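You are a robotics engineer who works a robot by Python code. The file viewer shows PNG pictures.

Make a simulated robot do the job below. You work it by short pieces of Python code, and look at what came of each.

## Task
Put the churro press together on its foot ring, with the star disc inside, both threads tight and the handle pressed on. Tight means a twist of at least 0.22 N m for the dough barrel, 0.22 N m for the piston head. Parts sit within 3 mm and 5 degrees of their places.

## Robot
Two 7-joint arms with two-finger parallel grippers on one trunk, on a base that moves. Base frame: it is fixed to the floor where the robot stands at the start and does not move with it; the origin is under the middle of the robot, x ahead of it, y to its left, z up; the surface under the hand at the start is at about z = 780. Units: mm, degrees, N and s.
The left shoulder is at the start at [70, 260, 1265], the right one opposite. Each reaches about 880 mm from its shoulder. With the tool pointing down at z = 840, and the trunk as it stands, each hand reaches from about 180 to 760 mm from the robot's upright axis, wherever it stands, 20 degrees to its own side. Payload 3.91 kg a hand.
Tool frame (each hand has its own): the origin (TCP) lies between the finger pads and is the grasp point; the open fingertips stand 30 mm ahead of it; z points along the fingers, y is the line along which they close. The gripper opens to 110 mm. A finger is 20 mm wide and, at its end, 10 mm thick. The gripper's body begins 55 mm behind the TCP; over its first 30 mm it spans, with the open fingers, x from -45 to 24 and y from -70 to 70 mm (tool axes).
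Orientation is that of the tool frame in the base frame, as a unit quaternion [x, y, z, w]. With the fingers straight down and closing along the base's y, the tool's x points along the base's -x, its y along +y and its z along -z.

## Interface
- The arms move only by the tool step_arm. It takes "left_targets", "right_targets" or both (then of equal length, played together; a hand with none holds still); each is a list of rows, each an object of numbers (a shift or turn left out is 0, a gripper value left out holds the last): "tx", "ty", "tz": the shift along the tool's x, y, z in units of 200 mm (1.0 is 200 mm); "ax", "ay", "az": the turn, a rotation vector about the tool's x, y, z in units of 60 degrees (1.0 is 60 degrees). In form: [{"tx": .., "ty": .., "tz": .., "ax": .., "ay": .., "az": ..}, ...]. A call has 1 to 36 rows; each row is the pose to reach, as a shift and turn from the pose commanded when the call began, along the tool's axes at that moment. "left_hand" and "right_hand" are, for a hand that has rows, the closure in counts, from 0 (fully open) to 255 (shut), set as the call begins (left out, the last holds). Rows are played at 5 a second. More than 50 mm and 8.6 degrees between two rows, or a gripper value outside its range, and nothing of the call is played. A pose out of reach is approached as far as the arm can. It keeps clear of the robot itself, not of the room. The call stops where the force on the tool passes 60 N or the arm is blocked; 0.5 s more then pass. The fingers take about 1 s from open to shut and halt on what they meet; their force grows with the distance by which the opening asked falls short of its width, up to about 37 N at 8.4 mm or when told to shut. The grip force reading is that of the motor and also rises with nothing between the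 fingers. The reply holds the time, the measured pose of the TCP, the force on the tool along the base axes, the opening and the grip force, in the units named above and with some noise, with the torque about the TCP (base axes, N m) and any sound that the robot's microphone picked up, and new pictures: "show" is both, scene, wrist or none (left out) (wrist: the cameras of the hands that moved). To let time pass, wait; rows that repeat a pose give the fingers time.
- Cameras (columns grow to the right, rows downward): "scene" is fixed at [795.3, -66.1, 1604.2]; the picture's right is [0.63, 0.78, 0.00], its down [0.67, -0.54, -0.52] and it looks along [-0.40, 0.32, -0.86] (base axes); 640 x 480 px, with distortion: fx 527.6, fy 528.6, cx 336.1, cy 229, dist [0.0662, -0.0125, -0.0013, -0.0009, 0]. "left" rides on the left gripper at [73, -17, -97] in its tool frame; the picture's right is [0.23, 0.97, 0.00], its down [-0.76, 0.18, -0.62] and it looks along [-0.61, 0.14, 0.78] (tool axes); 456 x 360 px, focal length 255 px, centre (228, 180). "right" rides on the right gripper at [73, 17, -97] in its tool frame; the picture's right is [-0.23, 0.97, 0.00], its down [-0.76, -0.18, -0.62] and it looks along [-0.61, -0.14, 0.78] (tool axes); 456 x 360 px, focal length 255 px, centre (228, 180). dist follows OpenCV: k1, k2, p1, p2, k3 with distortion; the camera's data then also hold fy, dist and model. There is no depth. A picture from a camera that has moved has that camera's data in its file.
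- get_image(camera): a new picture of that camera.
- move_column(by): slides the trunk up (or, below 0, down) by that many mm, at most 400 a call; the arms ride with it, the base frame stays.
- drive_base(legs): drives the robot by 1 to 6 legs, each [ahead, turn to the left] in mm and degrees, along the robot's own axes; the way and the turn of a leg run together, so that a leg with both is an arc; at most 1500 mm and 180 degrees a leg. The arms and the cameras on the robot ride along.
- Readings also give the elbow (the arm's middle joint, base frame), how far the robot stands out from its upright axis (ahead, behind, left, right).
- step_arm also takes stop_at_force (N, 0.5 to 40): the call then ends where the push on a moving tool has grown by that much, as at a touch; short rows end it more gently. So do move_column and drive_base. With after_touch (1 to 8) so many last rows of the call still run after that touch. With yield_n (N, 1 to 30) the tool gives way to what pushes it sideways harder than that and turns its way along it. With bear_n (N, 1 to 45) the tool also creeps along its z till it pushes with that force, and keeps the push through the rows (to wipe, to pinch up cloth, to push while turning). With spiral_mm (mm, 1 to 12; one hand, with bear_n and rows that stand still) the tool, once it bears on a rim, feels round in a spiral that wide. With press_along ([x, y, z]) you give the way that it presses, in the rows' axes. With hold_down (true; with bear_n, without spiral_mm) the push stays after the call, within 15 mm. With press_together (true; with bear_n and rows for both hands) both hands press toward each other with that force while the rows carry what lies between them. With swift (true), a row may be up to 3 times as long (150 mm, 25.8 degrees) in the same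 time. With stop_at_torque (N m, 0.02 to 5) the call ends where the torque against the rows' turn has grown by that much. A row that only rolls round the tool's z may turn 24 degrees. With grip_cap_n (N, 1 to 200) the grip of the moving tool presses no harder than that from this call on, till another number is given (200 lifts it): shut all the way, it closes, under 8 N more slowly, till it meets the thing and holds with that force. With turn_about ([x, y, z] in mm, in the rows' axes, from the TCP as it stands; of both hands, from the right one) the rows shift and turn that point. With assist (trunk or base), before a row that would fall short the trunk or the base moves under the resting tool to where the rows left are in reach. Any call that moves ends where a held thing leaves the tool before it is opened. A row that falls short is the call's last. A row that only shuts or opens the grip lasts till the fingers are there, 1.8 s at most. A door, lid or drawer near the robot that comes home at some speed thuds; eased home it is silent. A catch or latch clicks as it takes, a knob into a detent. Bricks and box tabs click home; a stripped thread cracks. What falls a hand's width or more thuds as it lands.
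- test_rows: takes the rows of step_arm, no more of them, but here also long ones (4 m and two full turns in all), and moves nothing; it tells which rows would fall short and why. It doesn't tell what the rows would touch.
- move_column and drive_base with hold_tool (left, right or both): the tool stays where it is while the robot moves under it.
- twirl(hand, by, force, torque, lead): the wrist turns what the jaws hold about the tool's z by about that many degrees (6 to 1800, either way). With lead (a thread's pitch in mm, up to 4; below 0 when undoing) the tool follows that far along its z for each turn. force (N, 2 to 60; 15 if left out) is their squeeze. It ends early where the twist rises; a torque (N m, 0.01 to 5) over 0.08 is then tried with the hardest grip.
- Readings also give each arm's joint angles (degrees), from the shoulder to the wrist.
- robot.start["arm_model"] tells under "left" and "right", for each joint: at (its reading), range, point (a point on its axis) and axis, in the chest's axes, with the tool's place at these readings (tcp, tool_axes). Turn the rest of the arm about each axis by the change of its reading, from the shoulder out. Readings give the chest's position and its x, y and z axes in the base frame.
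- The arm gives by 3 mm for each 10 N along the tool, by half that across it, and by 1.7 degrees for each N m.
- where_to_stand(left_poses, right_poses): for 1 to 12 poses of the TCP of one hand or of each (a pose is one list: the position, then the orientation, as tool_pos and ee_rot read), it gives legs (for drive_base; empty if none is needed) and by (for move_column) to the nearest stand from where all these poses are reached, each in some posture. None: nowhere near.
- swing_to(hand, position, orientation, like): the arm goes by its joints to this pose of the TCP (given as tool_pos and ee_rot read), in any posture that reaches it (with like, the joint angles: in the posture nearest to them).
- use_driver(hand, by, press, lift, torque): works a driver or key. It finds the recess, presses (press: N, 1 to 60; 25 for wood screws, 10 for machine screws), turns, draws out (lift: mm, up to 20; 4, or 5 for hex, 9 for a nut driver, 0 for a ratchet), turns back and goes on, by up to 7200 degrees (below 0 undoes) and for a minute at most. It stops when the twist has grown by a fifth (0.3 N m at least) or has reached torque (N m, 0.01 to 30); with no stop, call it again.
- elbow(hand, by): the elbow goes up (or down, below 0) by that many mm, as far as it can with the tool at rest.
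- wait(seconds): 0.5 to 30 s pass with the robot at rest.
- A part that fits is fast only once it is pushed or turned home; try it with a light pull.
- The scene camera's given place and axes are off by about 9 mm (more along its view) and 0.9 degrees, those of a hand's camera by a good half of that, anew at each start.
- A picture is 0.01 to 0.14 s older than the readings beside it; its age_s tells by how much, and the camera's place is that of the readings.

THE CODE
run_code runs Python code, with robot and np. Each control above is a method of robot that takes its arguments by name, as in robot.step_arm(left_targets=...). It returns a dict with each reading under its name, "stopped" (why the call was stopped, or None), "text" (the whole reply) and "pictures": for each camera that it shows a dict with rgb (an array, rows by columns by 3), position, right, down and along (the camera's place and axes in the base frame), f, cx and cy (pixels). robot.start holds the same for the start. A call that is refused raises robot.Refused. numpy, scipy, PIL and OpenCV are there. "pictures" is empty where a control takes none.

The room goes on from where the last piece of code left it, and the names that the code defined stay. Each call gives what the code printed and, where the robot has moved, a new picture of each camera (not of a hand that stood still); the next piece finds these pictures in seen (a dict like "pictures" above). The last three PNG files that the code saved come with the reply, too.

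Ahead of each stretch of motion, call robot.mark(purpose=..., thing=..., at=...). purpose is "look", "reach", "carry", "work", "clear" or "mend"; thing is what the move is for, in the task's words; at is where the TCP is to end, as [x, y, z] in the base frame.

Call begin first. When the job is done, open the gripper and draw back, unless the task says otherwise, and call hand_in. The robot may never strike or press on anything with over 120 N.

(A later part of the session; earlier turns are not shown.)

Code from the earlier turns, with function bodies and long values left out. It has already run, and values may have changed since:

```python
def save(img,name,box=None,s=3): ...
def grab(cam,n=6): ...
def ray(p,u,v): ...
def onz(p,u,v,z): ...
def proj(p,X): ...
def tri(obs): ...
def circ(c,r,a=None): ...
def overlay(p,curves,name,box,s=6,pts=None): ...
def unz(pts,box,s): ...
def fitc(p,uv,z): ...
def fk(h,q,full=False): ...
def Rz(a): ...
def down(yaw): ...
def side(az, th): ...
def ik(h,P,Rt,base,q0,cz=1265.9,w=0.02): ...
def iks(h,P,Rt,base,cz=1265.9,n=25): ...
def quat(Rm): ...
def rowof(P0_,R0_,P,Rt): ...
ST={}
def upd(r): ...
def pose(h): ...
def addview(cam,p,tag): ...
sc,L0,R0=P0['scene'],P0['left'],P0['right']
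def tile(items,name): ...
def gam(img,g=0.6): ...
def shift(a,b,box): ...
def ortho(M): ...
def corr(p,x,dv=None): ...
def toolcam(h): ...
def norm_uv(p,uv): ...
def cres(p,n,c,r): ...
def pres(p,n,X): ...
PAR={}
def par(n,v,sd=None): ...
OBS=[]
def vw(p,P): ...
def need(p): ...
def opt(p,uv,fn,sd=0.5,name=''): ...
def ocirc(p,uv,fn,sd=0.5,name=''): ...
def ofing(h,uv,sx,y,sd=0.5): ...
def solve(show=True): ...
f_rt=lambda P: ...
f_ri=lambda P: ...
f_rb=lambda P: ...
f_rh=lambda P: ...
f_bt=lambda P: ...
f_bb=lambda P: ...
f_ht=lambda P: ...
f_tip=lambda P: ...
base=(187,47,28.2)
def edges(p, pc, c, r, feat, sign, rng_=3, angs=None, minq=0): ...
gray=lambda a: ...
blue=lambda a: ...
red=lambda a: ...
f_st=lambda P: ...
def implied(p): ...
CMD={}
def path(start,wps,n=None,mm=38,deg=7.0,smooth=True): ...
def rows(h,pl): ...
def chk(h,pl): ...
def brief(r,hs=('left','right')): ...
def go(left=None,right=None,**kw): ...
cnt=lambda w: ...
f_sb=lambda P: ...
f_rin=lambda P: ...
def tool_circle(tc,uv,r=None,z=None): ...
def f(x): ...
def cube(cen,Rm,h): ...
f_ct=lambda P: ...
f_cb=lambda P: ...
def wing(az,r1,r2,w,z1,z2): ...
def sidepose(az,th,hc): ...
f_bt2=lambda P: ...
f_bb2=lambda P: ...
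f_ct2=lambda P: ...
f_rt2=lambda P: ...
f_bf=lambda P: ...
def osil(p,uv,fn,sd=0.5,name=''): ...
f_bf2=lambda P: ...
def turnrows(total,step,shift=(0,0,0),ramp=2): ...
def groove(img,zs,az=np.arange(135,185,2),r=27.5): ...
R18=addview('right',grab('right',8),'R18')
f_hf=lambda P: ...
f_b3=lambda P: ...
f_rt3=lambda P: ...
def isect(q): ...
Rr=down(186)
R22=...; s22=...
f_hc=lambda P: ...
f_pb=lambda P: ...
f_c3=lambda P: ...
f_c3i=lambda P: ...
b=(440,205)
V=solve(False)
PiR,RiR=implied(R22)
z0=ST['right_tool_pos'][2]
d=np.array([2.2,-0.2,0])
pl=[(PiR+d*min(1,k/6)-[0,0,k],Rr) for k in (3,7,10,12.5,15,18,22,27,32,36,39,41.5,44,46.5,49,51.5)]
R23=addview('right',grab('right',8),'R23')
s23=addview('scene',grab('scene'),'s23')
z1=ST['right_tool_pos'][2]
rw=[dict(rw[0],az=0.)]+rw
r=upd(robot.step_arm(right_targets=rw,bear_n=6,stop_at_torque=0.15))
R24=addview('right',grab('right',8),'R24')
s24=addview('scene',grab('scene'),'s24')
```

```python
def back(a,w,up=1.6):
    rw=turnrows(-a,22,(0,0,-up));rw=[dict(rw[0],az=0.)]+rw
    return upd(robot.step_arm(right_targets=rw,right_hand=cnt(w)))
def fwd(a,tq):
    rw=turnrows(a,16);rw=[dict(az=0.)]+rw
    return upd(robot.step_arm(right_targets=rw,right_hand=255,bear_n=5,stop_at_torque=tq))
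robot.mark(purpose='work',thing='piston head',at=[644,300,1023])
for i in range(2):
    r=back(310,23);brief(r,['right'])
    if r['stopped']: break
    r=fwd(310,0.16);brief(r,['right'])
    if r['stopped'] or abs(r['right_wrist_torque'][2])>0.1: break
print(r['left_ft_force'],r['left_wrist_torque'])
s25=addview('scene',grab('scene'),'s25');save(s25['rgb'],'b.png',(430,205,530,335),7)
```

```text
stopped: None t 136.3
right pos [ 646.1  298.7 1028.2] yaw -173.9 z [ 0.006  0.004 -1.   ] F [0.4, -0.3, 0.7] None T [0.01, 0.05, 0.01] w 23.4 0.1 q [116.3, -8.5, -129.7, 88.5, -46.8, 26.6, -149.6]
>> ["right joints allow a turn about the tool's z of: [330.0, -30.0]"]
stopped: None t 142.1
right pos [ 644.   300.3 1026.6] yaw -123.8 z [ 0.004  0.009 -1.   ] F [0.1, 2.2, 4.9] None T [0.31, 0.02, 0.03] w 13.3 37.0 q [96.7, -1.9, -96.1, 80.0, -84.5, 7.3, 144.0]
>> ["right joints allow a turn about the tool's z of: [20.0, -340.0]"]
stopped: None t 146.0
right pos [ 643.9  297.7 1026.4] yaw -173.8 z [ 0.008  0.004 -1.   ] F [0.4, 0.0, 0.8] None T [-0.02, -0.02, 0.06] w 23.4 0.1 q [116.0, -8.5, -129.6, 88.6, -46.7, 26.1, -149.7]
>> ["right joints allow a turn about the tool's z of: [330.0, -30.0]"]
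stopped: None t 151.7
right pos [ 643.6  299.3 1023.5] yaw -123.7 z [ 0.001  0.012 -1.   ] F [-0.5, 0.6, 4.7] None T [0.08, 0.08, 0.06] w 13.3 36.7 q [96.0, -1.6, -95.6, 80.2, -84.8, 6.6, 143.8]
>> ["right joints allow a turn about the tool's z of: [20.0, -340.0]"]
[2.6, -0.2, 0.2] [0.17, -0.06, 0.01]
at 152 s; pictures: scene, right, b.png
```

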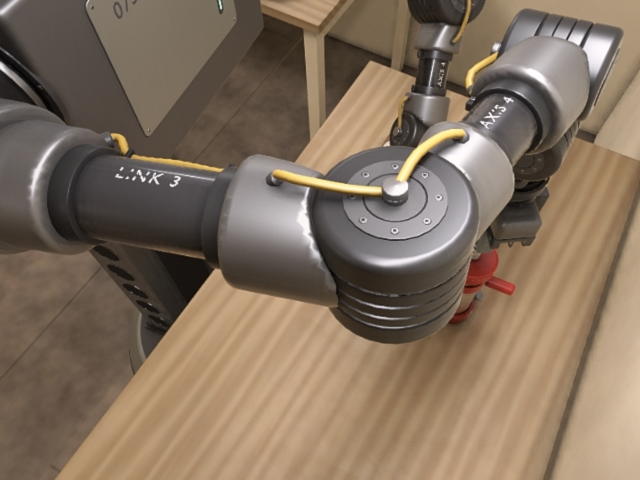

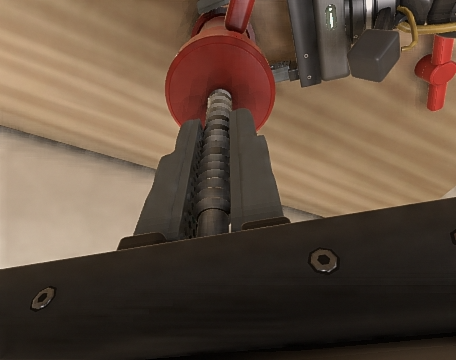

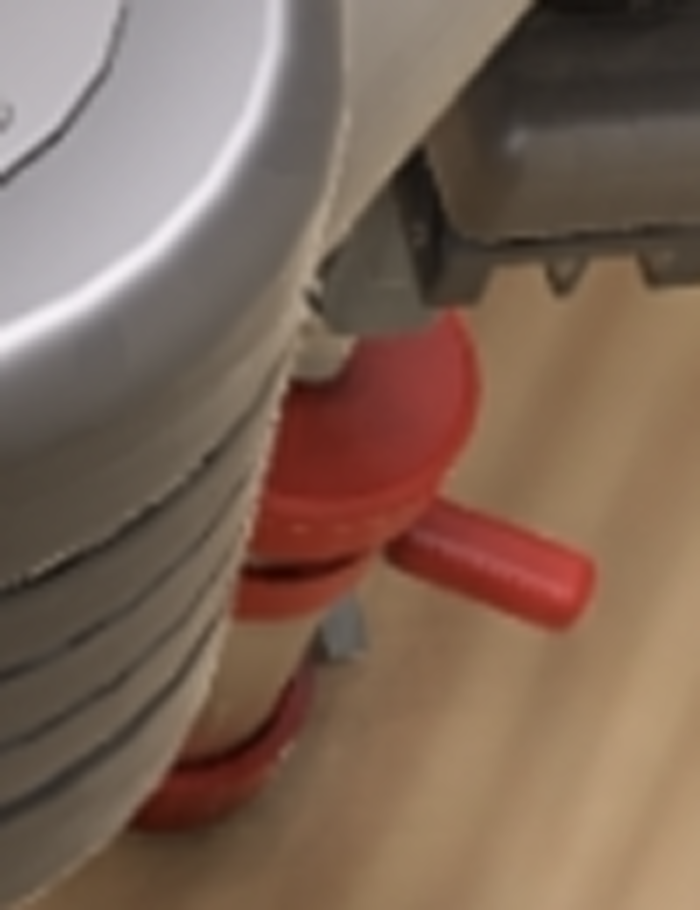

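```python
robot.mark(purpose='work',thing='piston head',at=[644,300,1021])
r=back(310,23);brief(r,['right'])
rw=[dict(az=0.)]+turnrows(290,10)
r=upd(robot.step_arm(right_targets=rw,right_hand=255,bear_n=5,stop_at_torque=0.16));brief(r)
s26=addview('scene',grab('scene'),'s26');save(s26['rgb'],'b.png',(430,205,530,335),7)
```

```text
stopped: None t 155.8
right pos [ 643.5  299.1 1023.2] yaw -174.2 z [ 0.004  0.004 -1.   ] F [0.4, -0.1, 0.3] None T [-0.03, -0.02, -0.01] w 23.2 0.1 q [115.7, -8.6, -129.6, 88.4, -47.0, 26.1, -149.4]
>> ["right joints allow a turn about the tool's z of: [330.0, -30.0]"]
stopped: stopped in row 17 (right hand): the torque grew by the amount asked; the commanded pose is now the measured one t 160.5
left pos [626.  309.9 811.6] yaw -27.7 z [ 0.846 -0.446 -0.293] F [-0.3, -0.8, -0.1] None T [0.03, -0.03, 0.23] w 67.9 34.6 q [54.4, 26.2, -121.0, 88.0, 35.1, -9.5, -118.6]
right pos [ 643.8  297.8 1022.2] yaw 50.9 z [-0.007 -0.003 -1.   ] F [-0.5, 0.8, 0.3] None T [0.01, -0.01, -0.21] w 13.5 37.0 q [102.7, -3.1, -107.3, 82.4, -73.8, 15.4, -27.0]
>> ["right joints allow a turn about the tool's z of: [200.0, -160.0]", 'stopped in row 17 (right hand): the torque grew by the amount asked; the commanded pose is now the measured one']
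at 160 s; pictures: scene, right, b.png
```

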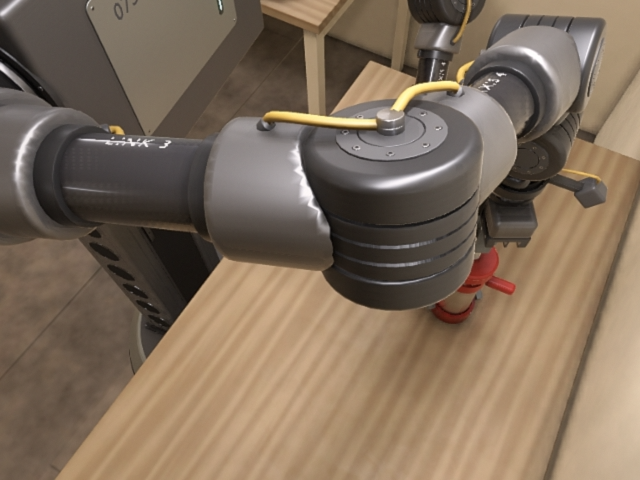

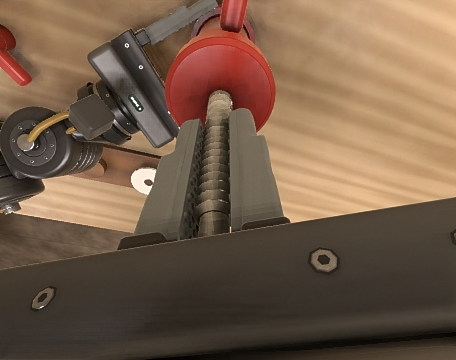

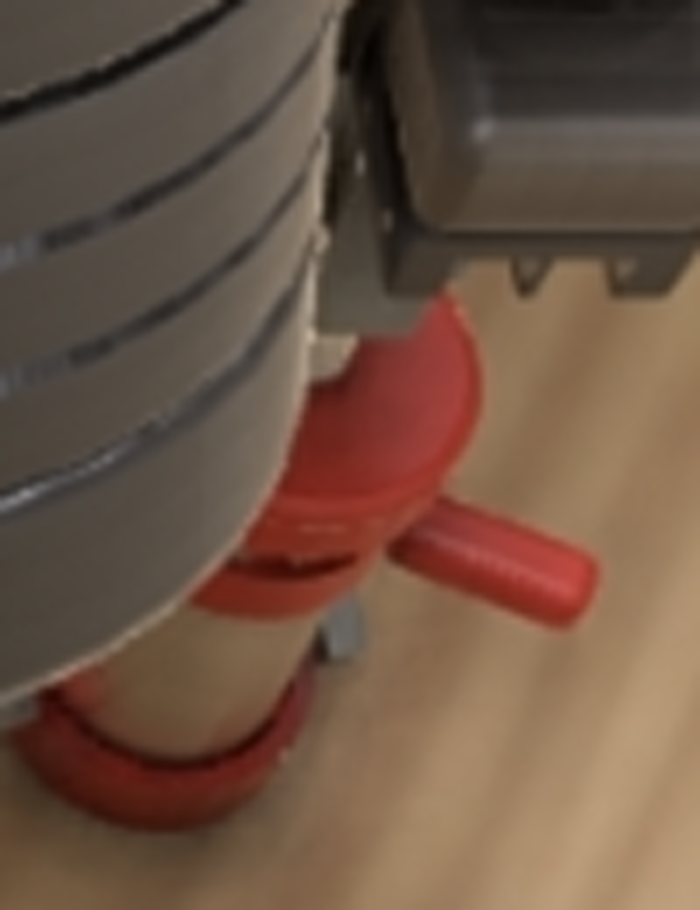

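```python
robot.mark(purpose='work',thing='piston head',at=[644,299,1022])
tot=0
for i in range(8):
    st=3.0 if i==0 else 2.0
    r=upd(robot.step_arm(right_targets=[dict(az=st/120),dict(az=st/60)]));tot+=st
    Rt=pose('right')[1]
    print(tot,round(np.degrees(np.arctan2(Rt[1,0],Rt[0,0])),1),r['right_wrist_torque'],r['left_wrist_torque'],r['right_ft_force'],r['stopped'],[l for l in r['text'].split('\n') if 'sound' in l or 'crack' in l])
    if (r['right_wrist_torque'][2]-r['left_wrist_torque'][2])/2>0.31 or r['stopped']: break
```

```text
3.0 49.0 [0.08, 0.01, 0.37] [0.04, 0.0, -0.26] [0.5, 1.2, 1.9] None []
at 161 s; pictures: scene
```

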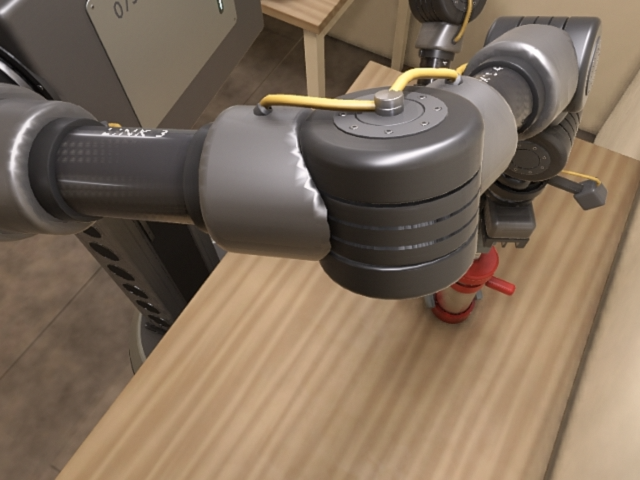

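```python
s27=grab('scene');save(s27['rgb'],'b.png',(430,205,530,335),6)
ha=PAR['hand'];print(ha)
e1,e2=onz(V['L1'],*unz([(98,153)],(0,0),2)[0],ha[2]-6),onz(V['L1'],*unz([(190,262)],(0,0),2)[0],ha[2]-6)
e3,e4=onz(V['left0'],*unz([(848,508)],(0,0),4)[0],ha[2]-6),onz(V['left0'],*unz([(1020,637)],(0,0),4)[0],ha[2]-6)
print(e1,e2,np.degrees(np.arctan2(*(e2-e1)[1::-1])),np.degrees(np.arctan2(*(e4-e3)[1::-1])),np.linalg.norm(e4-e3))
HY=float(np.degrees(np.arctan2(*(e4-e3)[1::-1])))
P,Rt=pose('left');CMD['left']=(P,side(-28,17));dd=side(-28,0)[:,2]
hvL=np.r_[ha[:2],885]
plL=path(CMD['left'],[(P-dd*22+[0,0,10],side(-28,19)),(P-dd*60+[0,8,42],side(-22,32)),(np.array([528,410,888.]),side(10,60)),(hvL,down(HY))],n=21)
plL=[CMD['left']]+plL
PR,RR=pose('right');CMD['right']=(PR,RR);xr=RR[:,0]*[1,1,0]
plR=path(CMD['right'],[(PR-xr*18+[0,0,14],RR),(PR-xr*55+[0,-10,40],RR),(np.array([575,150,1085.]),RR),(np.array([560,30,1085.]),RR)],n=14)
plR=[CMD['right']]+plR;plR+=[plR[-1]]*(len(plL)-len(plR))
print(chk('left',plL),chk('right',plR))
print(robot.test_rows(left_targets=rows('left',plL),right_targets=rows('right',plR))['text'])
G=np.array([[x,y,z] for x in(-10,10) for y in(-56,-44,44,56) for z in(30,0,-30)]+[[x,y,z] for x in(-24,24) for y in(-70,0,70) for z in(-55,-85)]+[[-45,y,z] for y in(-25,25) for z in(-55,-95)]+[[77+x,-19+y,-100+z] for x in(-15,15) for y in(-13,13) for z in(-15,15)])
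ax=PAR['btop'][:2];wd=np.array([np.cos(np.radians(28)),np.sin(np.radians(28))])
for P_,R_ in plL:
    X=G@R_.T+P_;v=X[:,:2]-ax;t=np.clip(v@wd,-71,71)
    dw=np.sqrt(np.linalg.norm(v-t[:,None]*wd,axis=1)**2+(X[:,2]-903)**2).min()-9
    print(P_.round(),'table',round(X[:,2].min()-780),'axis',round(np.linalg.norm(v,axis=1).min()),'wing',round(dw),'handle',round(np.linalg.norm(X-ha,axis=1).min()))
```

```text
[491.48594969 502.69594394 808.81721902]
[474.83339742 461.04103125 802.81721902] [512.3407167  543.23049521 802.81721902] 65.47032409415772 63.151249902198 92.09518618754646
(np.float64(28.8), np.float64(6.3)) (np.float64(25.0), np.float64(0.0))
right hand would fall short: row 13, 14, 15, 16, 17, 18, 19, 20, 21, 22 (row 13: joint 4 at its end (1 is at the shoulder); short by 9.0 mm and 0.0 degrees; the last pose is in reach with the trunk moved by -100.0 mm; with assist the robot looks for a place from which the rows are in reach)
[626. 310. 812.] table 5 axis 43 wing 50 handle 127
[616. 315. 816.] table 10 axis 43 wing 51 handle 116
[595. 328. 831.] table 30 axis 46 wing 54 handle 97
[580. 339. 846.] table 43 axis 53 wing 46 handle 94
[570. 350. 856.] table 51 axis 60 wing 45 handle 97
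[561. 360. 864.] table 57 axis 66 wing 47 handle 96
[553. 370. 871.] table 62 axis 72 wing 50 handle 97
[547. 379. 878.] table 67 axis 77 wing 56 handle 101
[541. 388. 883.] table 71 axis 83 wing 64 handle 96
[535. 397. 886.] table 75 axis 90 wing 73 handle 84
[530. 406. 888.] table 77 axis 98 wing 83 handle 73
[525. 416. 888.] table 76 axis 106 wing 93 handle 62
[520. 426. 888.] table 75 axis 115 wing 104 handle 54
[516. 435. 888.] table 74 axis 124 wing 112 handle 48
[511. 445. 888.] table 73 axis 130 wing 118 handle 46
[507. 454. 888.] table 73 axis 139 wing 125 handle 47
[503. 464. 887.] table 73 axis 150 wing 133 handle 49
[500. 474. 887.] table 73 axis 157 wing 143 handle 51
[497. 483. 887.] table 73 axis 163 wing 153 handle 54
[494. 493. 886.] table 74 axis 170 wing 163 handle 59
[492. 500. 885.] table 75 axis 178 wing 171 handle 63
[491. 503. 885.] table 75 axis 180 wing 174 handle 65
at 161 s; pictures: scene, b.png
```

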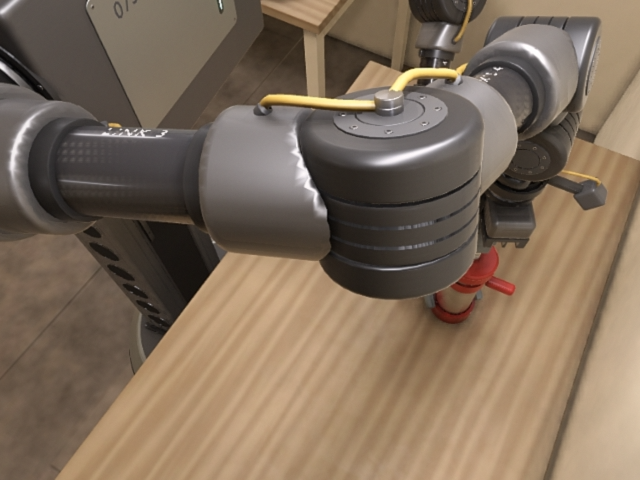

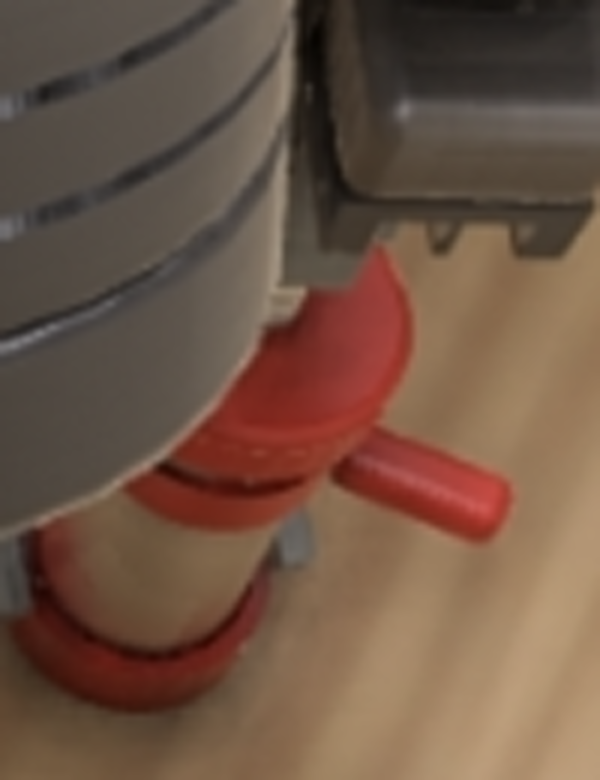

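```python
def segd(a,b,c,d):
    s=np.linspace(0,1,30)[:,None];return np.linalg.norm((a+(b-a)*s)[:,None]-(c+(d-c)*s)[None],axis=2).min()
qR_=np.array(ST['right_joint angles']);cam=np.array(sc['position']);tipf=np.array([644,300,1070.])
for Pk in([600,70,1050],[570,100,1050],[540,120,1050],[630,40,1050],[660,0,1060],[600,50,1030]):
    for q0 in(qR_,qR_+[10,0,-15,0,20,0,0]):
        q,e,el,wr=ik('right',Pk,RR,base,q0,1265)
        print(Pk,q,e,round(segd(cam,tipf,el,wr)),round(segd(cam,tipf,el,np.array([371,-150,1265.]))))
```

```text
[600, 70, 1050] [ 114.   25. -110.  137.  -68.    8.   -1.] 0.0 138 161
[600, 70, 1050] [ 126.   19. -129.  137.  -49.    7.   -2.] 0.0 129 129
[570, 100, 1050] [ 113.   18. -107.  137.  -67.    8.    6.] 0.0 120 122
[570, 100, 1050] [ 125.   12. -125.  136.  -48.    8.    5.] 0.0 108 108
[540, 120, 1050] [ 113.   12. -105.  137.  -67.    8.   13.] 0.0 94 94
[540, 120, 1050] [ 125.    7. -122.  137.  -48.    7.   12.] 0.0 103 103
[630, 40, 1050] [ 114.   32. -112.  136.  -69.    9.  -10.] 0.0 140 202
[630, 40, 1050] [ 127.   25. -132.  136.  -50.    8.  -10.] 0.0 140 160
[660, 0, 1060] [ 117.   41. -114.  135.  -72.   11.  -19.] 0.0 155 252
[660, 0, 1060] [ 130.   33. -136.  135.  -52.   10.  -20.] 0.0 155 205
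[600, 50, 1030] [ 112.   27. -112.  140.  -68.    4.   -2.] 0.0 157 176
[600, 50, 1030] [ 124.   20. -132.  139.  -48.    3.   -3.] 0.0 134 134
at 161 s; pictures: none, as the robot has not moved
```

```python
plR=path(CMD['right'],[(PR-xr*18+[0,0,10],RR),(PR-xr*50+[2,-14,24],RR),(np.array([603,170,1052.]),RR),(np.array([615,65,1055.]),RR)],n=14)
plR=[CMD['right']]+plR;plR+=[plR[-1]]*(len(plL)-len(plR))
plL2=[plL[0]]+plL;plR2=[plR[0]]+plR
t=robot.test_rows(left_targets=rows('left',plL2),right_targets=rows('right',plR2))['text'];print(t)
if 'short' not in t:
    robot.mark(purpose='clear',thing='foot ring and piston head',at=PR.round(1).tolist())
    r=go(left=[CMD['left']],right=[CMD['right']],left_hand=cnt(88),right_hand=cnt(44))
    robot.mark(purpose='reach',thing='handle',at=hvL.round(1).tolist())
    r=go(left=plL[1:],right=plR[1:])
    L28=addview('left',grab('left',10),'L28');s28=addview('scene',grab('scene'),'s28')
    save(gam(L28['rgb'],0.8),'a.png',(130,0,330,200),5);save(s28['rgb'],'b.png',(420,175,540,335),6)
```

```text
every row is in reach
stopped: None t 162.0
left pos [626.1 310.1 811.5] yaw -28.4 z [ 0.843 -0.451 -0.293] F [0.3, 0.0, 0.2] [0.17, 0.13, 0.02] T [0.01, -0.02, 0.0] w 88.2 0.0 q [54.5, 26.1, -121.1, 87.7, 34.9, -9.0, -118.6]
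right pos [ 643.9  297.4 1022.1] yaw 48.5 z [-0.008 -0.001 -1.   ] F [0.0, -0.5, 0.5] [-0.06, 0.4, 0.17] T [-0.04, 0.0, 0.0] w 44.2 0.1 q [104.2, -3.3, -110.3, 83.4, -70.5, 16.9, -23.1]
>> ["left joints allow a turn about the tool's z of: [60.0, -360.0]", "right joints allow a turn about the tool's z of: [200.0, -170.0]"]
stopped: None t 166.5
left pos [492.6 501.9 884.7] yaw 62.8 z [ 0.001  0.003 -1.   ] F [-0.4, 0.2, 0.3] None T [0.0, 0.01, 0.01] w 88.2 0.1 q [92.5, 32.9, -120.5, 105.2, -61.3, -5.4, 15.0]
right pos [ 610.9   66.8 1056. ] yaw 48.5 z [-0.008 -0.001 -1.   ] F [-0.4, -0.2, 0.1] None T [0.0, -0.05, -0.01] w 44.2 0.0 q [112.8, 27.5, -108.1, 136.2, -70.3, 9.2, -3.1]
>> ["left joints allow a turn about the tool's z of: [190.0, -160.0]", "right joints allow a turn about the tool's z of: [170.0, -170.0]"]
at 167 s; pictures: scene, right, left, a.png, b.png
```

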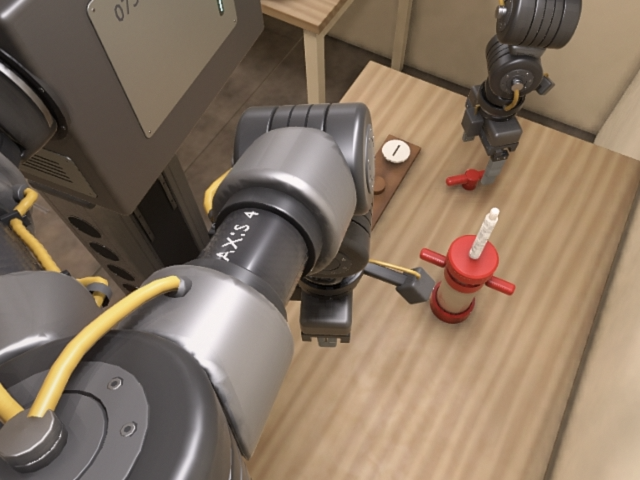

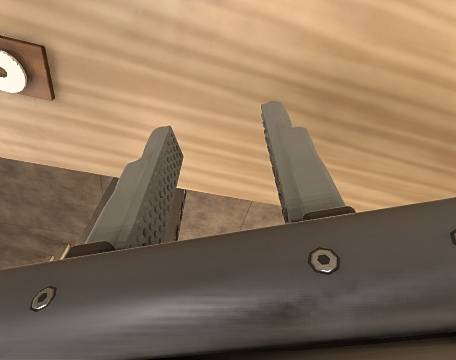

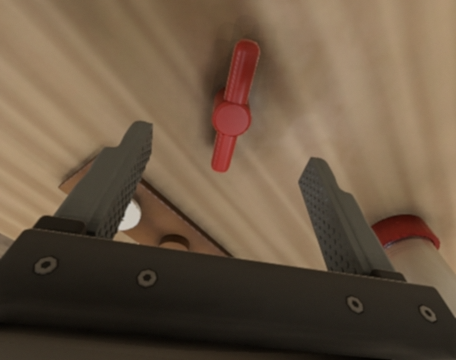

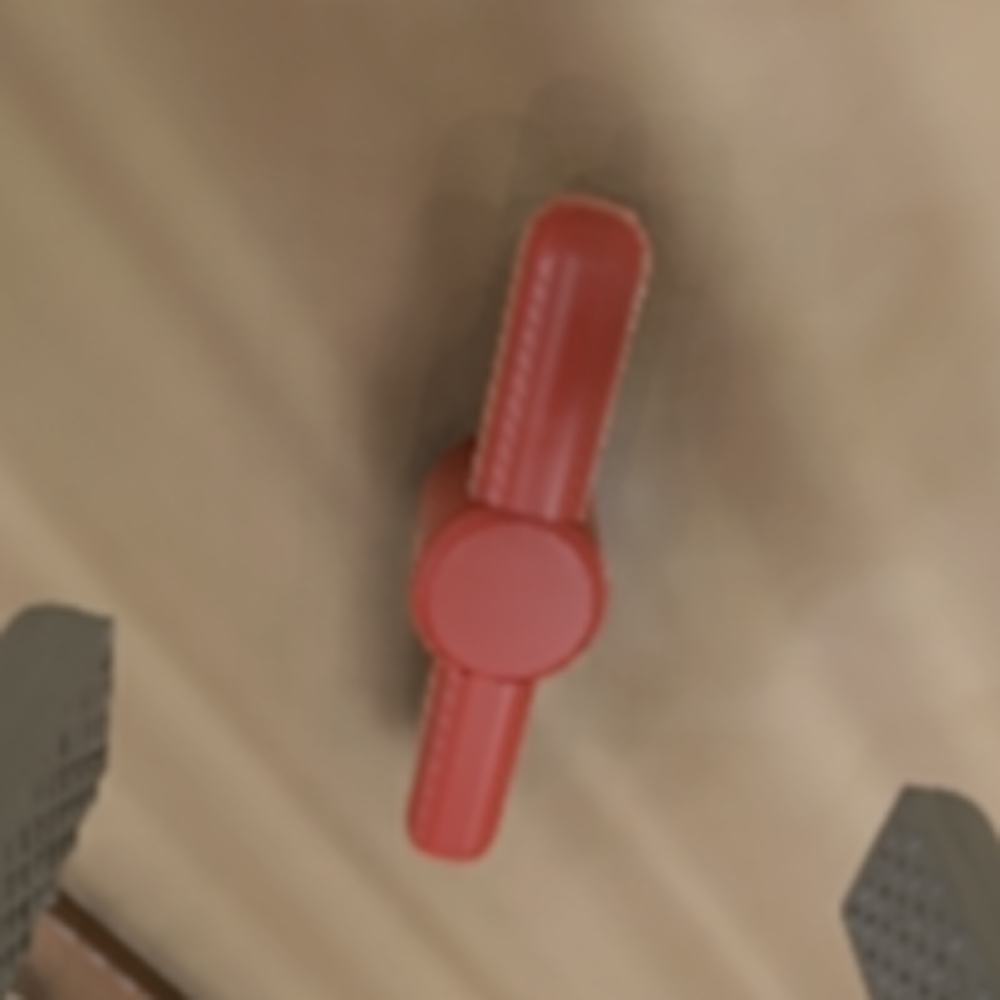

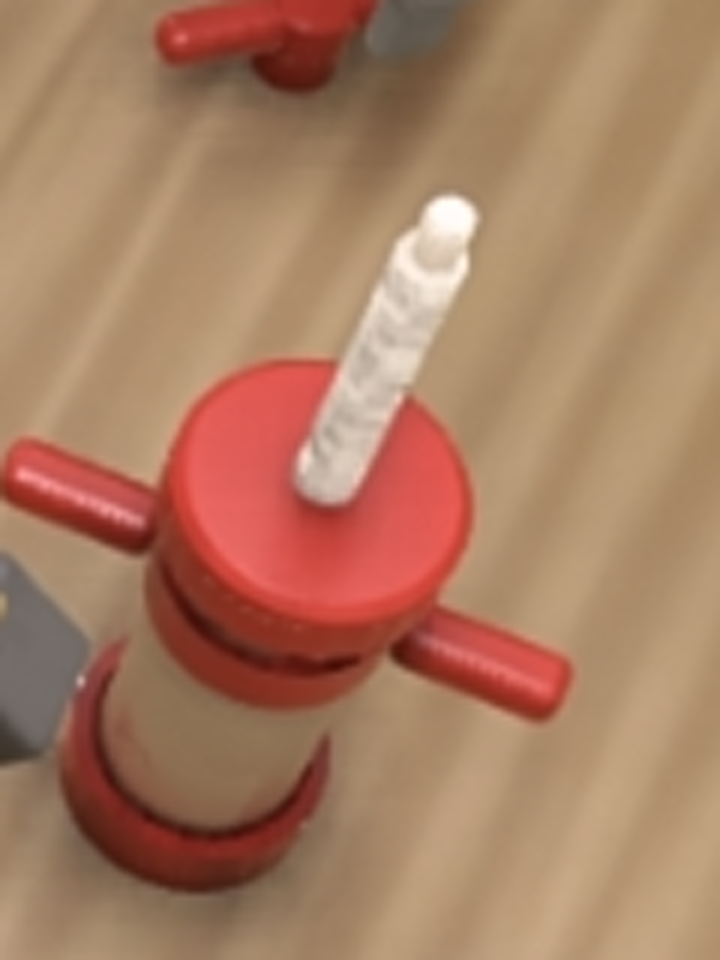

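```python
b=(130,0)
par('hubr',11.0)
f_hub=lambda P:(P['hand'],P['hubr'][0])
ocirc(L28,unz([(427,600),(450,545),(510,518),(570,540),(595,598),(573,655),(512,680),(452,657)],b,5),f_hub,0.4,'hub')
par('axis4',PAR['btop'][:2].copy());par('capz',951.)
f_cap4=lambda P:(np.r_[P['axis4'],P['capz']],P['hface'][0])
f_tip4=lambda P:np.r_[P['axis4'],P['capz']+P['headd'][2]-P['headd'][0]-1]
b=(420,175)
ocirc(s28,unz([(175,490),(190,420),(240,378),(305,365),(420,410),(462,480),(452,550),(400,598),(330,610),(250,590),(195,545)],b,6),f_cap4,0.6,'cap4')
opt(s28,unz([(450,218)],b,6)[0],f_tip4,0.4,'tip4')
ocirc(s28,unz([(60,770),(78,828),(125,872),(195,892),(260,876),(305,835)],b,6),lambda P:(np.r_[P['axis4'],P['tz']],P['ringd'][1]),0.5,'rb4')
V=solve(False)
print([(n,round(float(np.sqrt(np.mean(o(PAR,V)**2))),1)) for n,o in OBS if '28' in n])
print(PAR['hand'],PAR['hubr'],PAR['axis4'],PAR['capz'],f_tip4(PAR))
Pi,Ri=implied(L28);print(Pi,Ri[:,2],Ri.T@(PAR['hand']-Pi))
CMD['left']=(Pi,down(HY));RH=down(HY+0.5)
g=PAR['hand']+[0,0,7.5]
robot.mark(purpose='reach',thing='handle',at=g.round(1).tolist())
r=go(left=path(CMD['left'],[(g,RH)],n=6),left_hand=cnt(40))
L29=addview('left',grab('left',10),'L29');save(gam(L29['rgb'],0.8),'a.png',(150,50,330,250),5)
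```

```text
[('L28:hub', 0.5), ('s28:cap4', 1.4), ('s28:tip4', 0.1), ('s28:rb4', 0.9)]
[492.49449472 502.21241638 808.54092421] [12.16028092] [643.60644356 299.04012858] [951.44346358] [ 643.60644356  299.04012858 1066.74956832]
[491.76800048 502.35353861 884.51037231] [ 7.94609838e-04  2.82281417e-03 -9.99995700e-01] [-1.21898759e-02  7.54988845e-01  7.59693004e+01]
stopped: None t 168.0
left pos [493.4 502.3 815.2] yaw 63.3 z [-0.002 -0.001 -1.   ] F [-0.2, -0.4, 0.5] None T [0.01, 0.01, -0.01] w 39.9 0.1 q [84.7, 30.5, -122.9, 97.2, -55.2, -8.8, 10.4]
>> ["left joints allow a turn about the tool's z of: [190.0, -170.0]"]
at 168 s; pictures: scene, left, a.png
```

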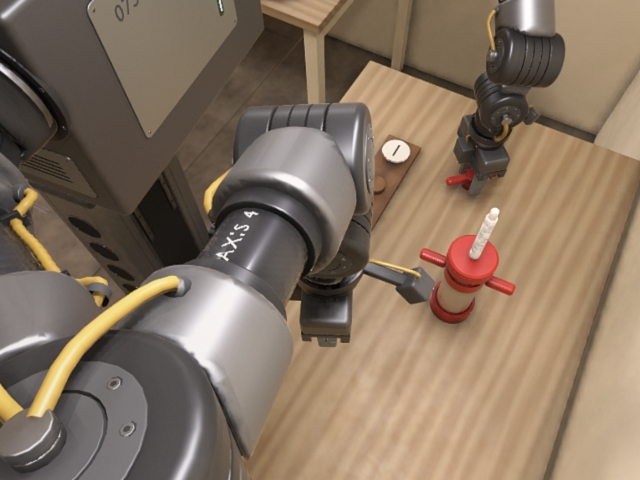

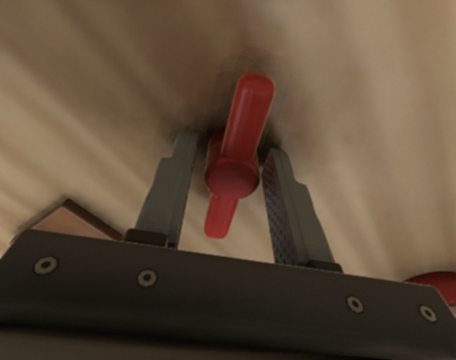

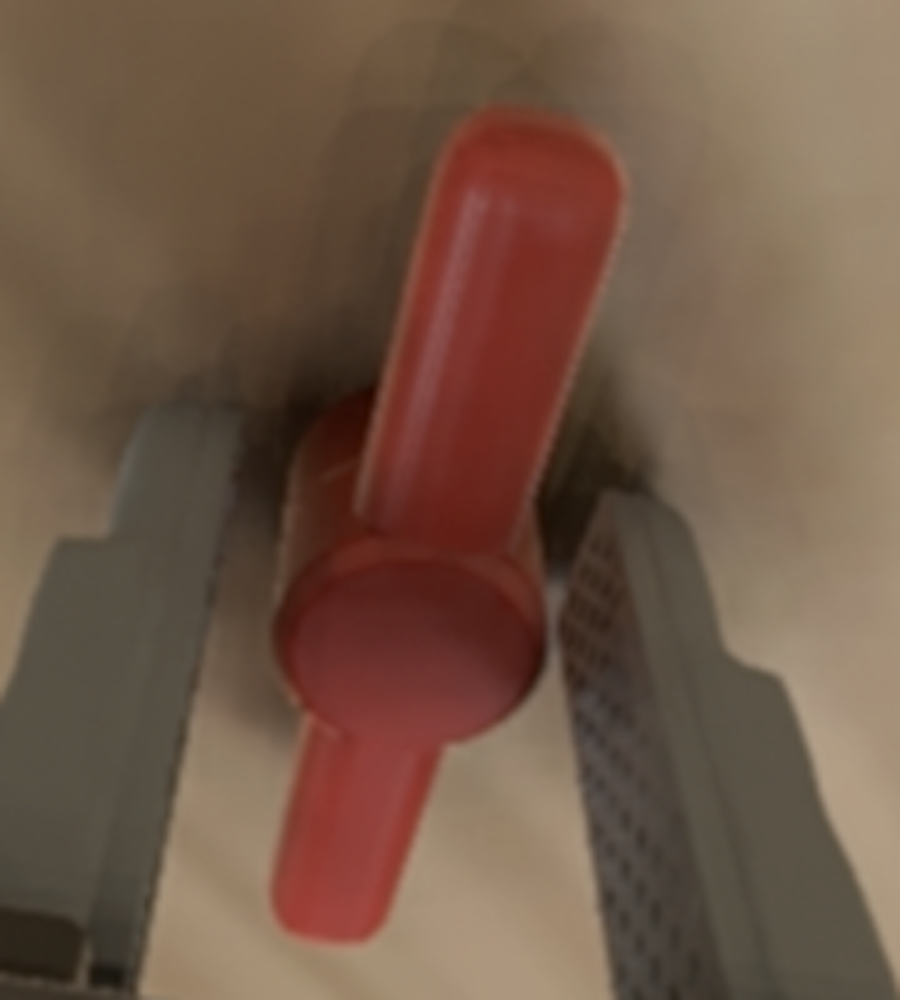

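```python
b=(150,50)
ocirc(L29,unz([(289,640),(315,585),(370,560),(420,556),(490,580),(533,640),(520,700),(470,735),(410,745),(345,728),(303,690)],b,5),f_hub,0.4,'hub')
V=solve(False)
Pi,Ri=implied(L29);hub_t=Ri.T@(PAR['hand']-Pi);print(Pi,hub_t,PAR['hubr'])
CMD['left']=(Pi,RH);g=np.r_[PAR['hand'][:2],Pi[2]]
robot.mark(purpose='reach',thing='handle',at=g.round(1).tolist())
r=go(left=[(g,RH)]*3,left_hand=255)
L30=addview('left',grab('left',8),'L30')
HB=g[2]-PAR['tz'][0];print('hub bottom in tool',HB)
if 20<r['left_grip_width']<31:
    tip=f_tip4(PAR);hov=tip+[0,0,HB+15];u=np.r_[tip[:2]-g[:2],0];RF=down(28)
    pl=path(CMD['left'],[(g+0.02*u+[0,0,50],down(HY-3)),(g+0.22*u+[0,0,200],down(50)),(g+0.55*u+[0,0,305],down(38)),(g+0.85*u+[0,0,318],down(31)),(hov,RF)],n=19)
    t=robot.test_rows(left_targets=rows('left',pl))['text'];print(t,chk('left',pl),hov)
    if 'short' not in t:
        robot.mark(purpose='carry',thing='handle',at=hov.round(1).tolist())
        r=go(left=pl)
        L31=addview('left',grab('left',12),'L31');s31=addview('scene',grab('scene'),'s31')
        save(gam(L31['rgb'],0.8),'a.png',(150,10,330,250),4);save(s31['rgb'],'b.png',(440,150,560,300),7)
```

```text
[492.27101523 502.49942752 815.91860374] [-0.4443425   0.41871137  6.76725152] [12.12784271]
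stopped: None t 169.2
left pos [493.4 502.3 815. ] yaw 63.3 z [-0.002 -0.001 -1.   ] F [0.5, 0.3, -0.1] [-0.54, -0.11, 0.21] T [0.0, -0.06, 0.01] w 27.4 36.7 q [84.7, 30.5, -122.9, 97.2, -55.2, -8.8, 10.4]
>> ["left joints allow a turn about the tool's z of: [190.0, -170.0]"]
hub bottom in tool 35.824730809219886
every row is in reach (np.float64(29.5), np.float64(2.4)) [ 643.57954417  299.04951529 1117.56935721]
stopped: None t 173.5
left pos [ 644.3  299.2 1116.8] yaw 27.9 z [ 0.002 -0.008 -1.   ] F [0.6, 0.3, -0.4] None T [0.02, 0.01, 0.02] w 27.4 37.0 q [118.0, -1.6, -112.4, 86.7, -68.0, 29.4, -1.8]
>> ["left joints allow a turn about the tool's z of: [190.0, -180.0]"]
at 174 s; pictures: scene, left, a.png, b.png
```

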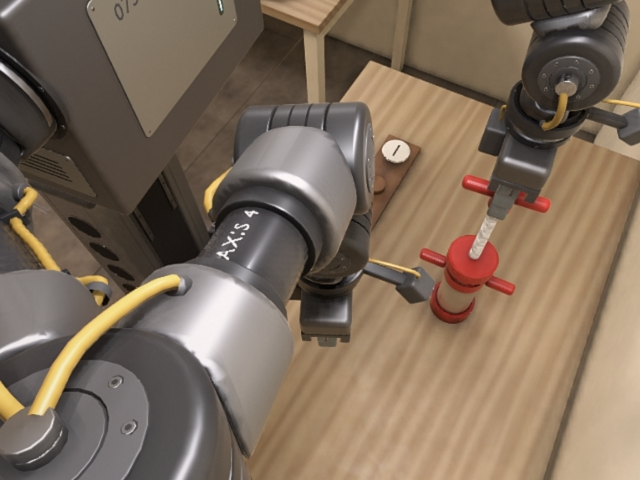

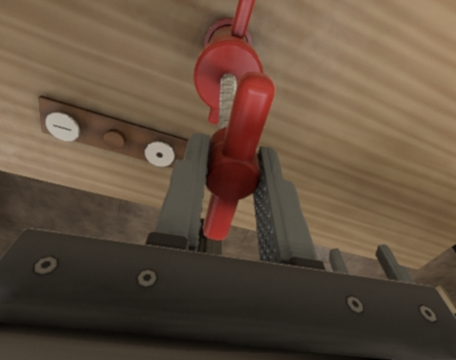

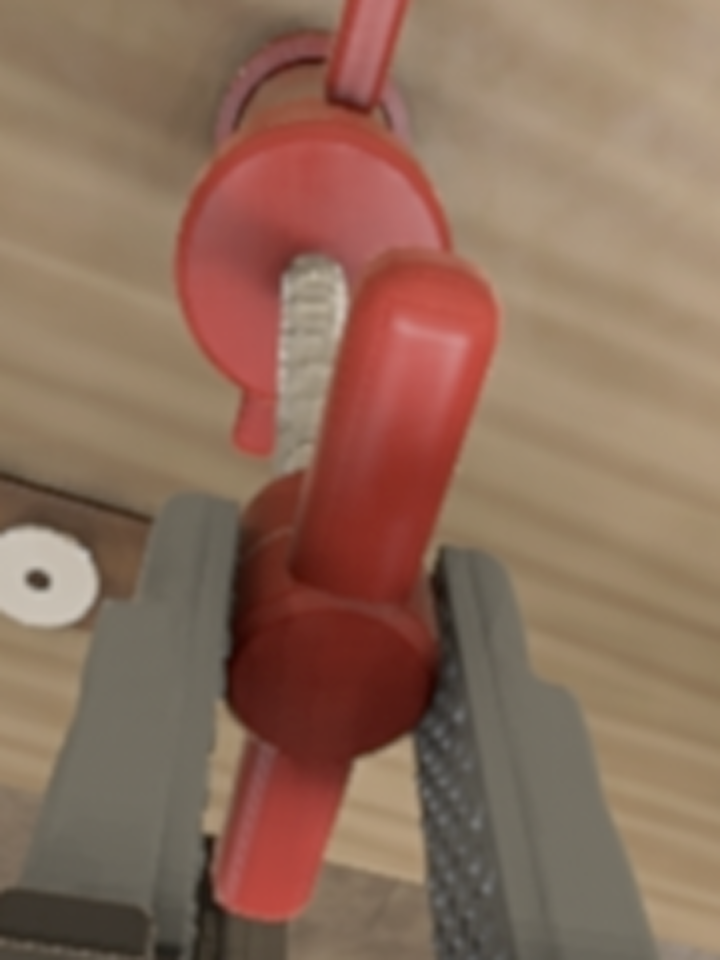

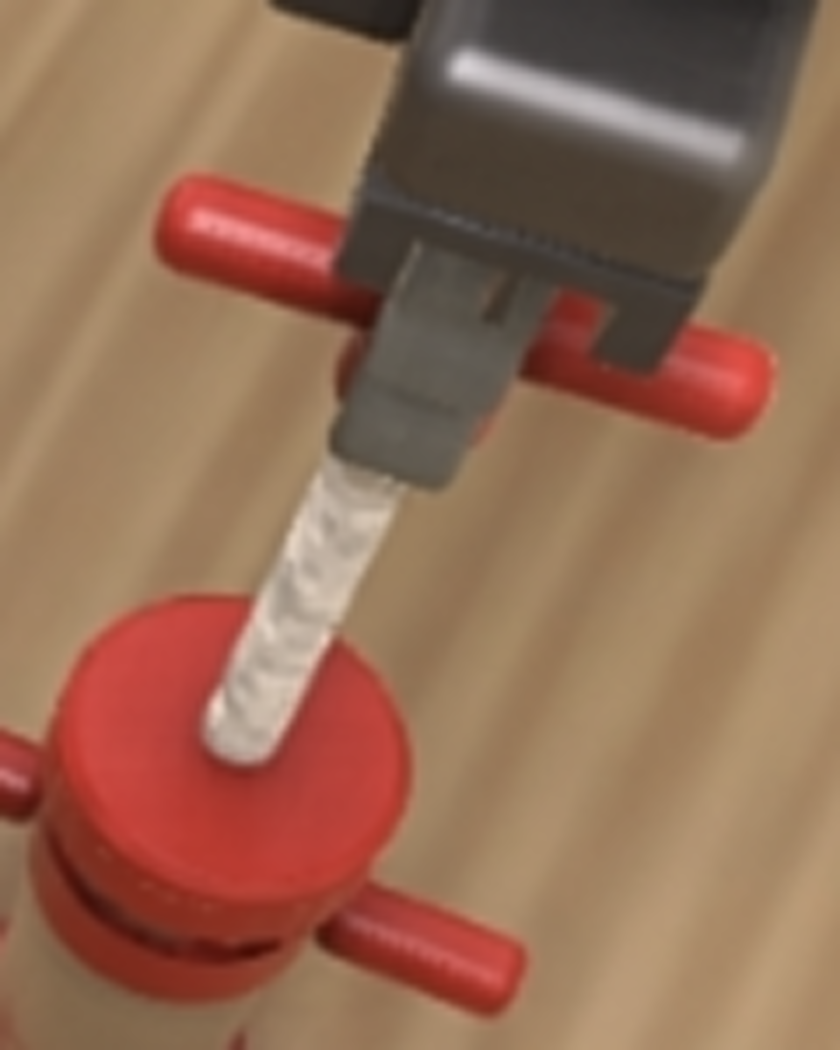

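```python
b=(150,10)
ocirc(L31,unz([(190,265),(205,200),(250,153),(312,138),(375,155),(420,200),(438,245),(200,320),(240,372)],b,4),f_cap4,0.5,'cap4')
ocirc(L31,unz([(214,135),(228,85),(265,47),(315,33),(392,80),(410,130)],b,4),lambda P:(np.r_[P['axis4'],P['tz']+P['ringd'][0]],P['ringd'][1]),0.7,'rt4')
osil(L31,unz([(281,290),(278,360),(274,440),(347,290)],b,4),lambda P:(P['axis4'],P['rodr'][0]),0.5,'sil')
opt(L31,unz([(38,579)],b,4)[0],'round',0.6);opt(L31,(62,126.5),'slit',0.8)
# hub in the tool frame
tc=dict(V['left'])
e31=unz([(231,672),(250,628),(295,606),(335,604),(390,622),(426,670),(416,716),(378,747),(328,757),(275,742),(242,712)],b,4)
print('hub top in tool',tool_circle(tc,e31,z=6.8),tool_circle(tc,unz([(289,640),(315,585),(370,560),(420,556),(490,580),(533,640),(520,700),(470,735),(410,745),(345,728),(303,690)],(150,50),5),z=6.8))
print('shift in grip',shift(L30,L31,(232,85,268,150)),shift(L29,L30,(232,85,268,150)))
V=solve(False)
print([(n,round(float(np.sqrt(np.mean(o(PAR,V)**2))),1)) for n,o in OBS if '31' in n])
Pi,Ri=implied(L31);tip=f_tip4(PAR);print(Pi,Ri[:,2],'tip',tip,'tip in tool',Ri.T@(tip-Pi))
bs=(440,150)
for z in(1101,1103,1105):
    a_,b_=onz(V['s31'],*unz([(156,218)],bs,7)[0],z),onz(V['s31'],*unz([(773,393)],bs,7)[0],z);m=(a_+b_)/2;print(z,m,np.linalg.norm(a_-b_),RF.T@(m-tip))
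T=lambda X:np.array(X,float)@Ri.T+Pi
overlay(V['s31'],[T(circ([0,0,36],13.8)),T([[-46,0,14],[46,0,14]]),circ(tip,4.8),circ(tip-[0,0,16],7.2),circ(tip-[0,0,60],7.2),circ(*f_cap4(PAR))],'b.png',(440,150,560,300),7)
overlay(V['L31']|{'rgb':gam(L31['rgb'],.8)},[T(circ([0,0,36],13.8)),T(circ([0,0,6.8],12.1)),circ(tip,4.8),circ(tip-[0,0,16],7.2),circ(tip-[0,0,60],7.2),circ(*f_cap4(PAR))],'a.png',(180,10,290,210),5)
```

```text
hub top in tool (array([-0.42,  0.32, 12.21]), np.float64(0.51)) (array([-0.47,  0.42, 12.16]), np.float64(0.54))
shift in grip [-13.145436 -20.401373] [-0.05265884  0.6858873 ]
[('L31:cap4', 1.0), ('L31:rt4', 1.0), ('L31:sil', 1.0), ('L31:round', 0.1), ('L31:slit', 0.2)]
[ 643.99288054  298.44262031 1118.47406819] [ 0.00237503 -0.00782509 -0.99996656] tip [ 643.30243431  299.42999098 1066.00224375] tip in tool [-0.06670819 -1.61681103 52.46070385]
1101 [ 643.55842372  303.24851038 1101.        ] 100.78291370195042 [  2.0187115   -3.25137276 -34.99775625]
1103 [ 644.13261581  301.77955737 1103.        ] 100.38288976632666 [  1.83606136  -1.68479738 -36.99775625]
1105 [ 644.70680791  300.31060436 1105.        ] 99.9828658307031 [  1.65341123  -0.118222   -38.99775625]
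at 174 s; pictures: b.png, a.png
```

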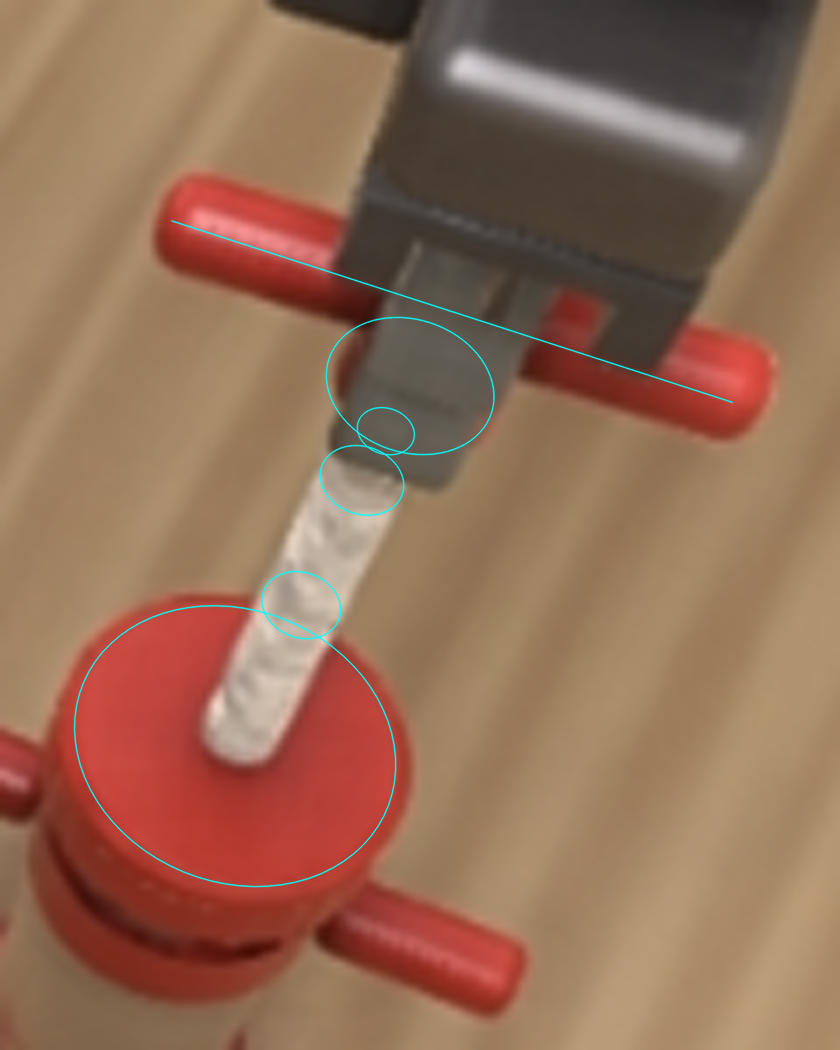

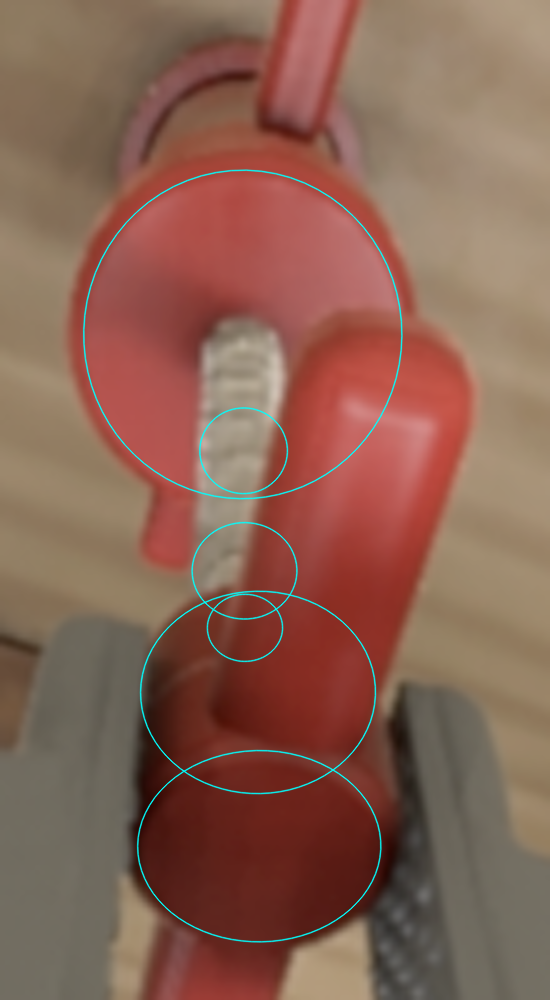

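```python
CMD['left']=(Pi,RF);z0=ST['left_tool_pos'][2]
d=RF@np.array([-1.1,-1.8,0])
pl=[(Pi+d*min(1,k/8)-[0,0,k],RF) for k in (4,8,12,14.5,16.5,18.5,20.5,22.5,25,27.5,30,32.5)]
robot.mark(purpose='carry',thing='handle',at=(Pi+d-[0,0,22]).round(1).tolist())
r=go(left=pl,stop_at_force=3.5)
print('went down',z0-r['left_tool_pos'][2])
L32=addview('left',grab('left',12),'L32');s32=addview('scene',grab('scene'),'s32')
save(gam(L32['rgb'],0.8),'a.png',(150,10,330,250),4);save(s32['rgb'],'b.png',(440,150,560,300),7)
```

```text
stopped: stopped in row 12 (left hand): the force on the tool changed by as much as was asked; the commanded pose now lies on the row's line, as far along as the tool got t 176.4
left pos [ 642.1  299.  1090.8] yaw 27.9 z [-0.006  0.    -1.   ] F [0.3, 0.2, 0.7] None T [0.02, -0.02, -0.03] w 27.4 37.1 q [115.3, -1.9, -113.2, 87.4, -67.2, 26.5, -1.0]
>> ["left joints allow a turn about the tool's z of: [190.0, -170.0]", "stopped in row 12 (left hand): the force on the tool changed by as much as was asked; the commanded pose now lies on the row's line, as far along as the tool got"]
went down 26.0
at 176 s; pictures: scene, left, a.png, b.png
```

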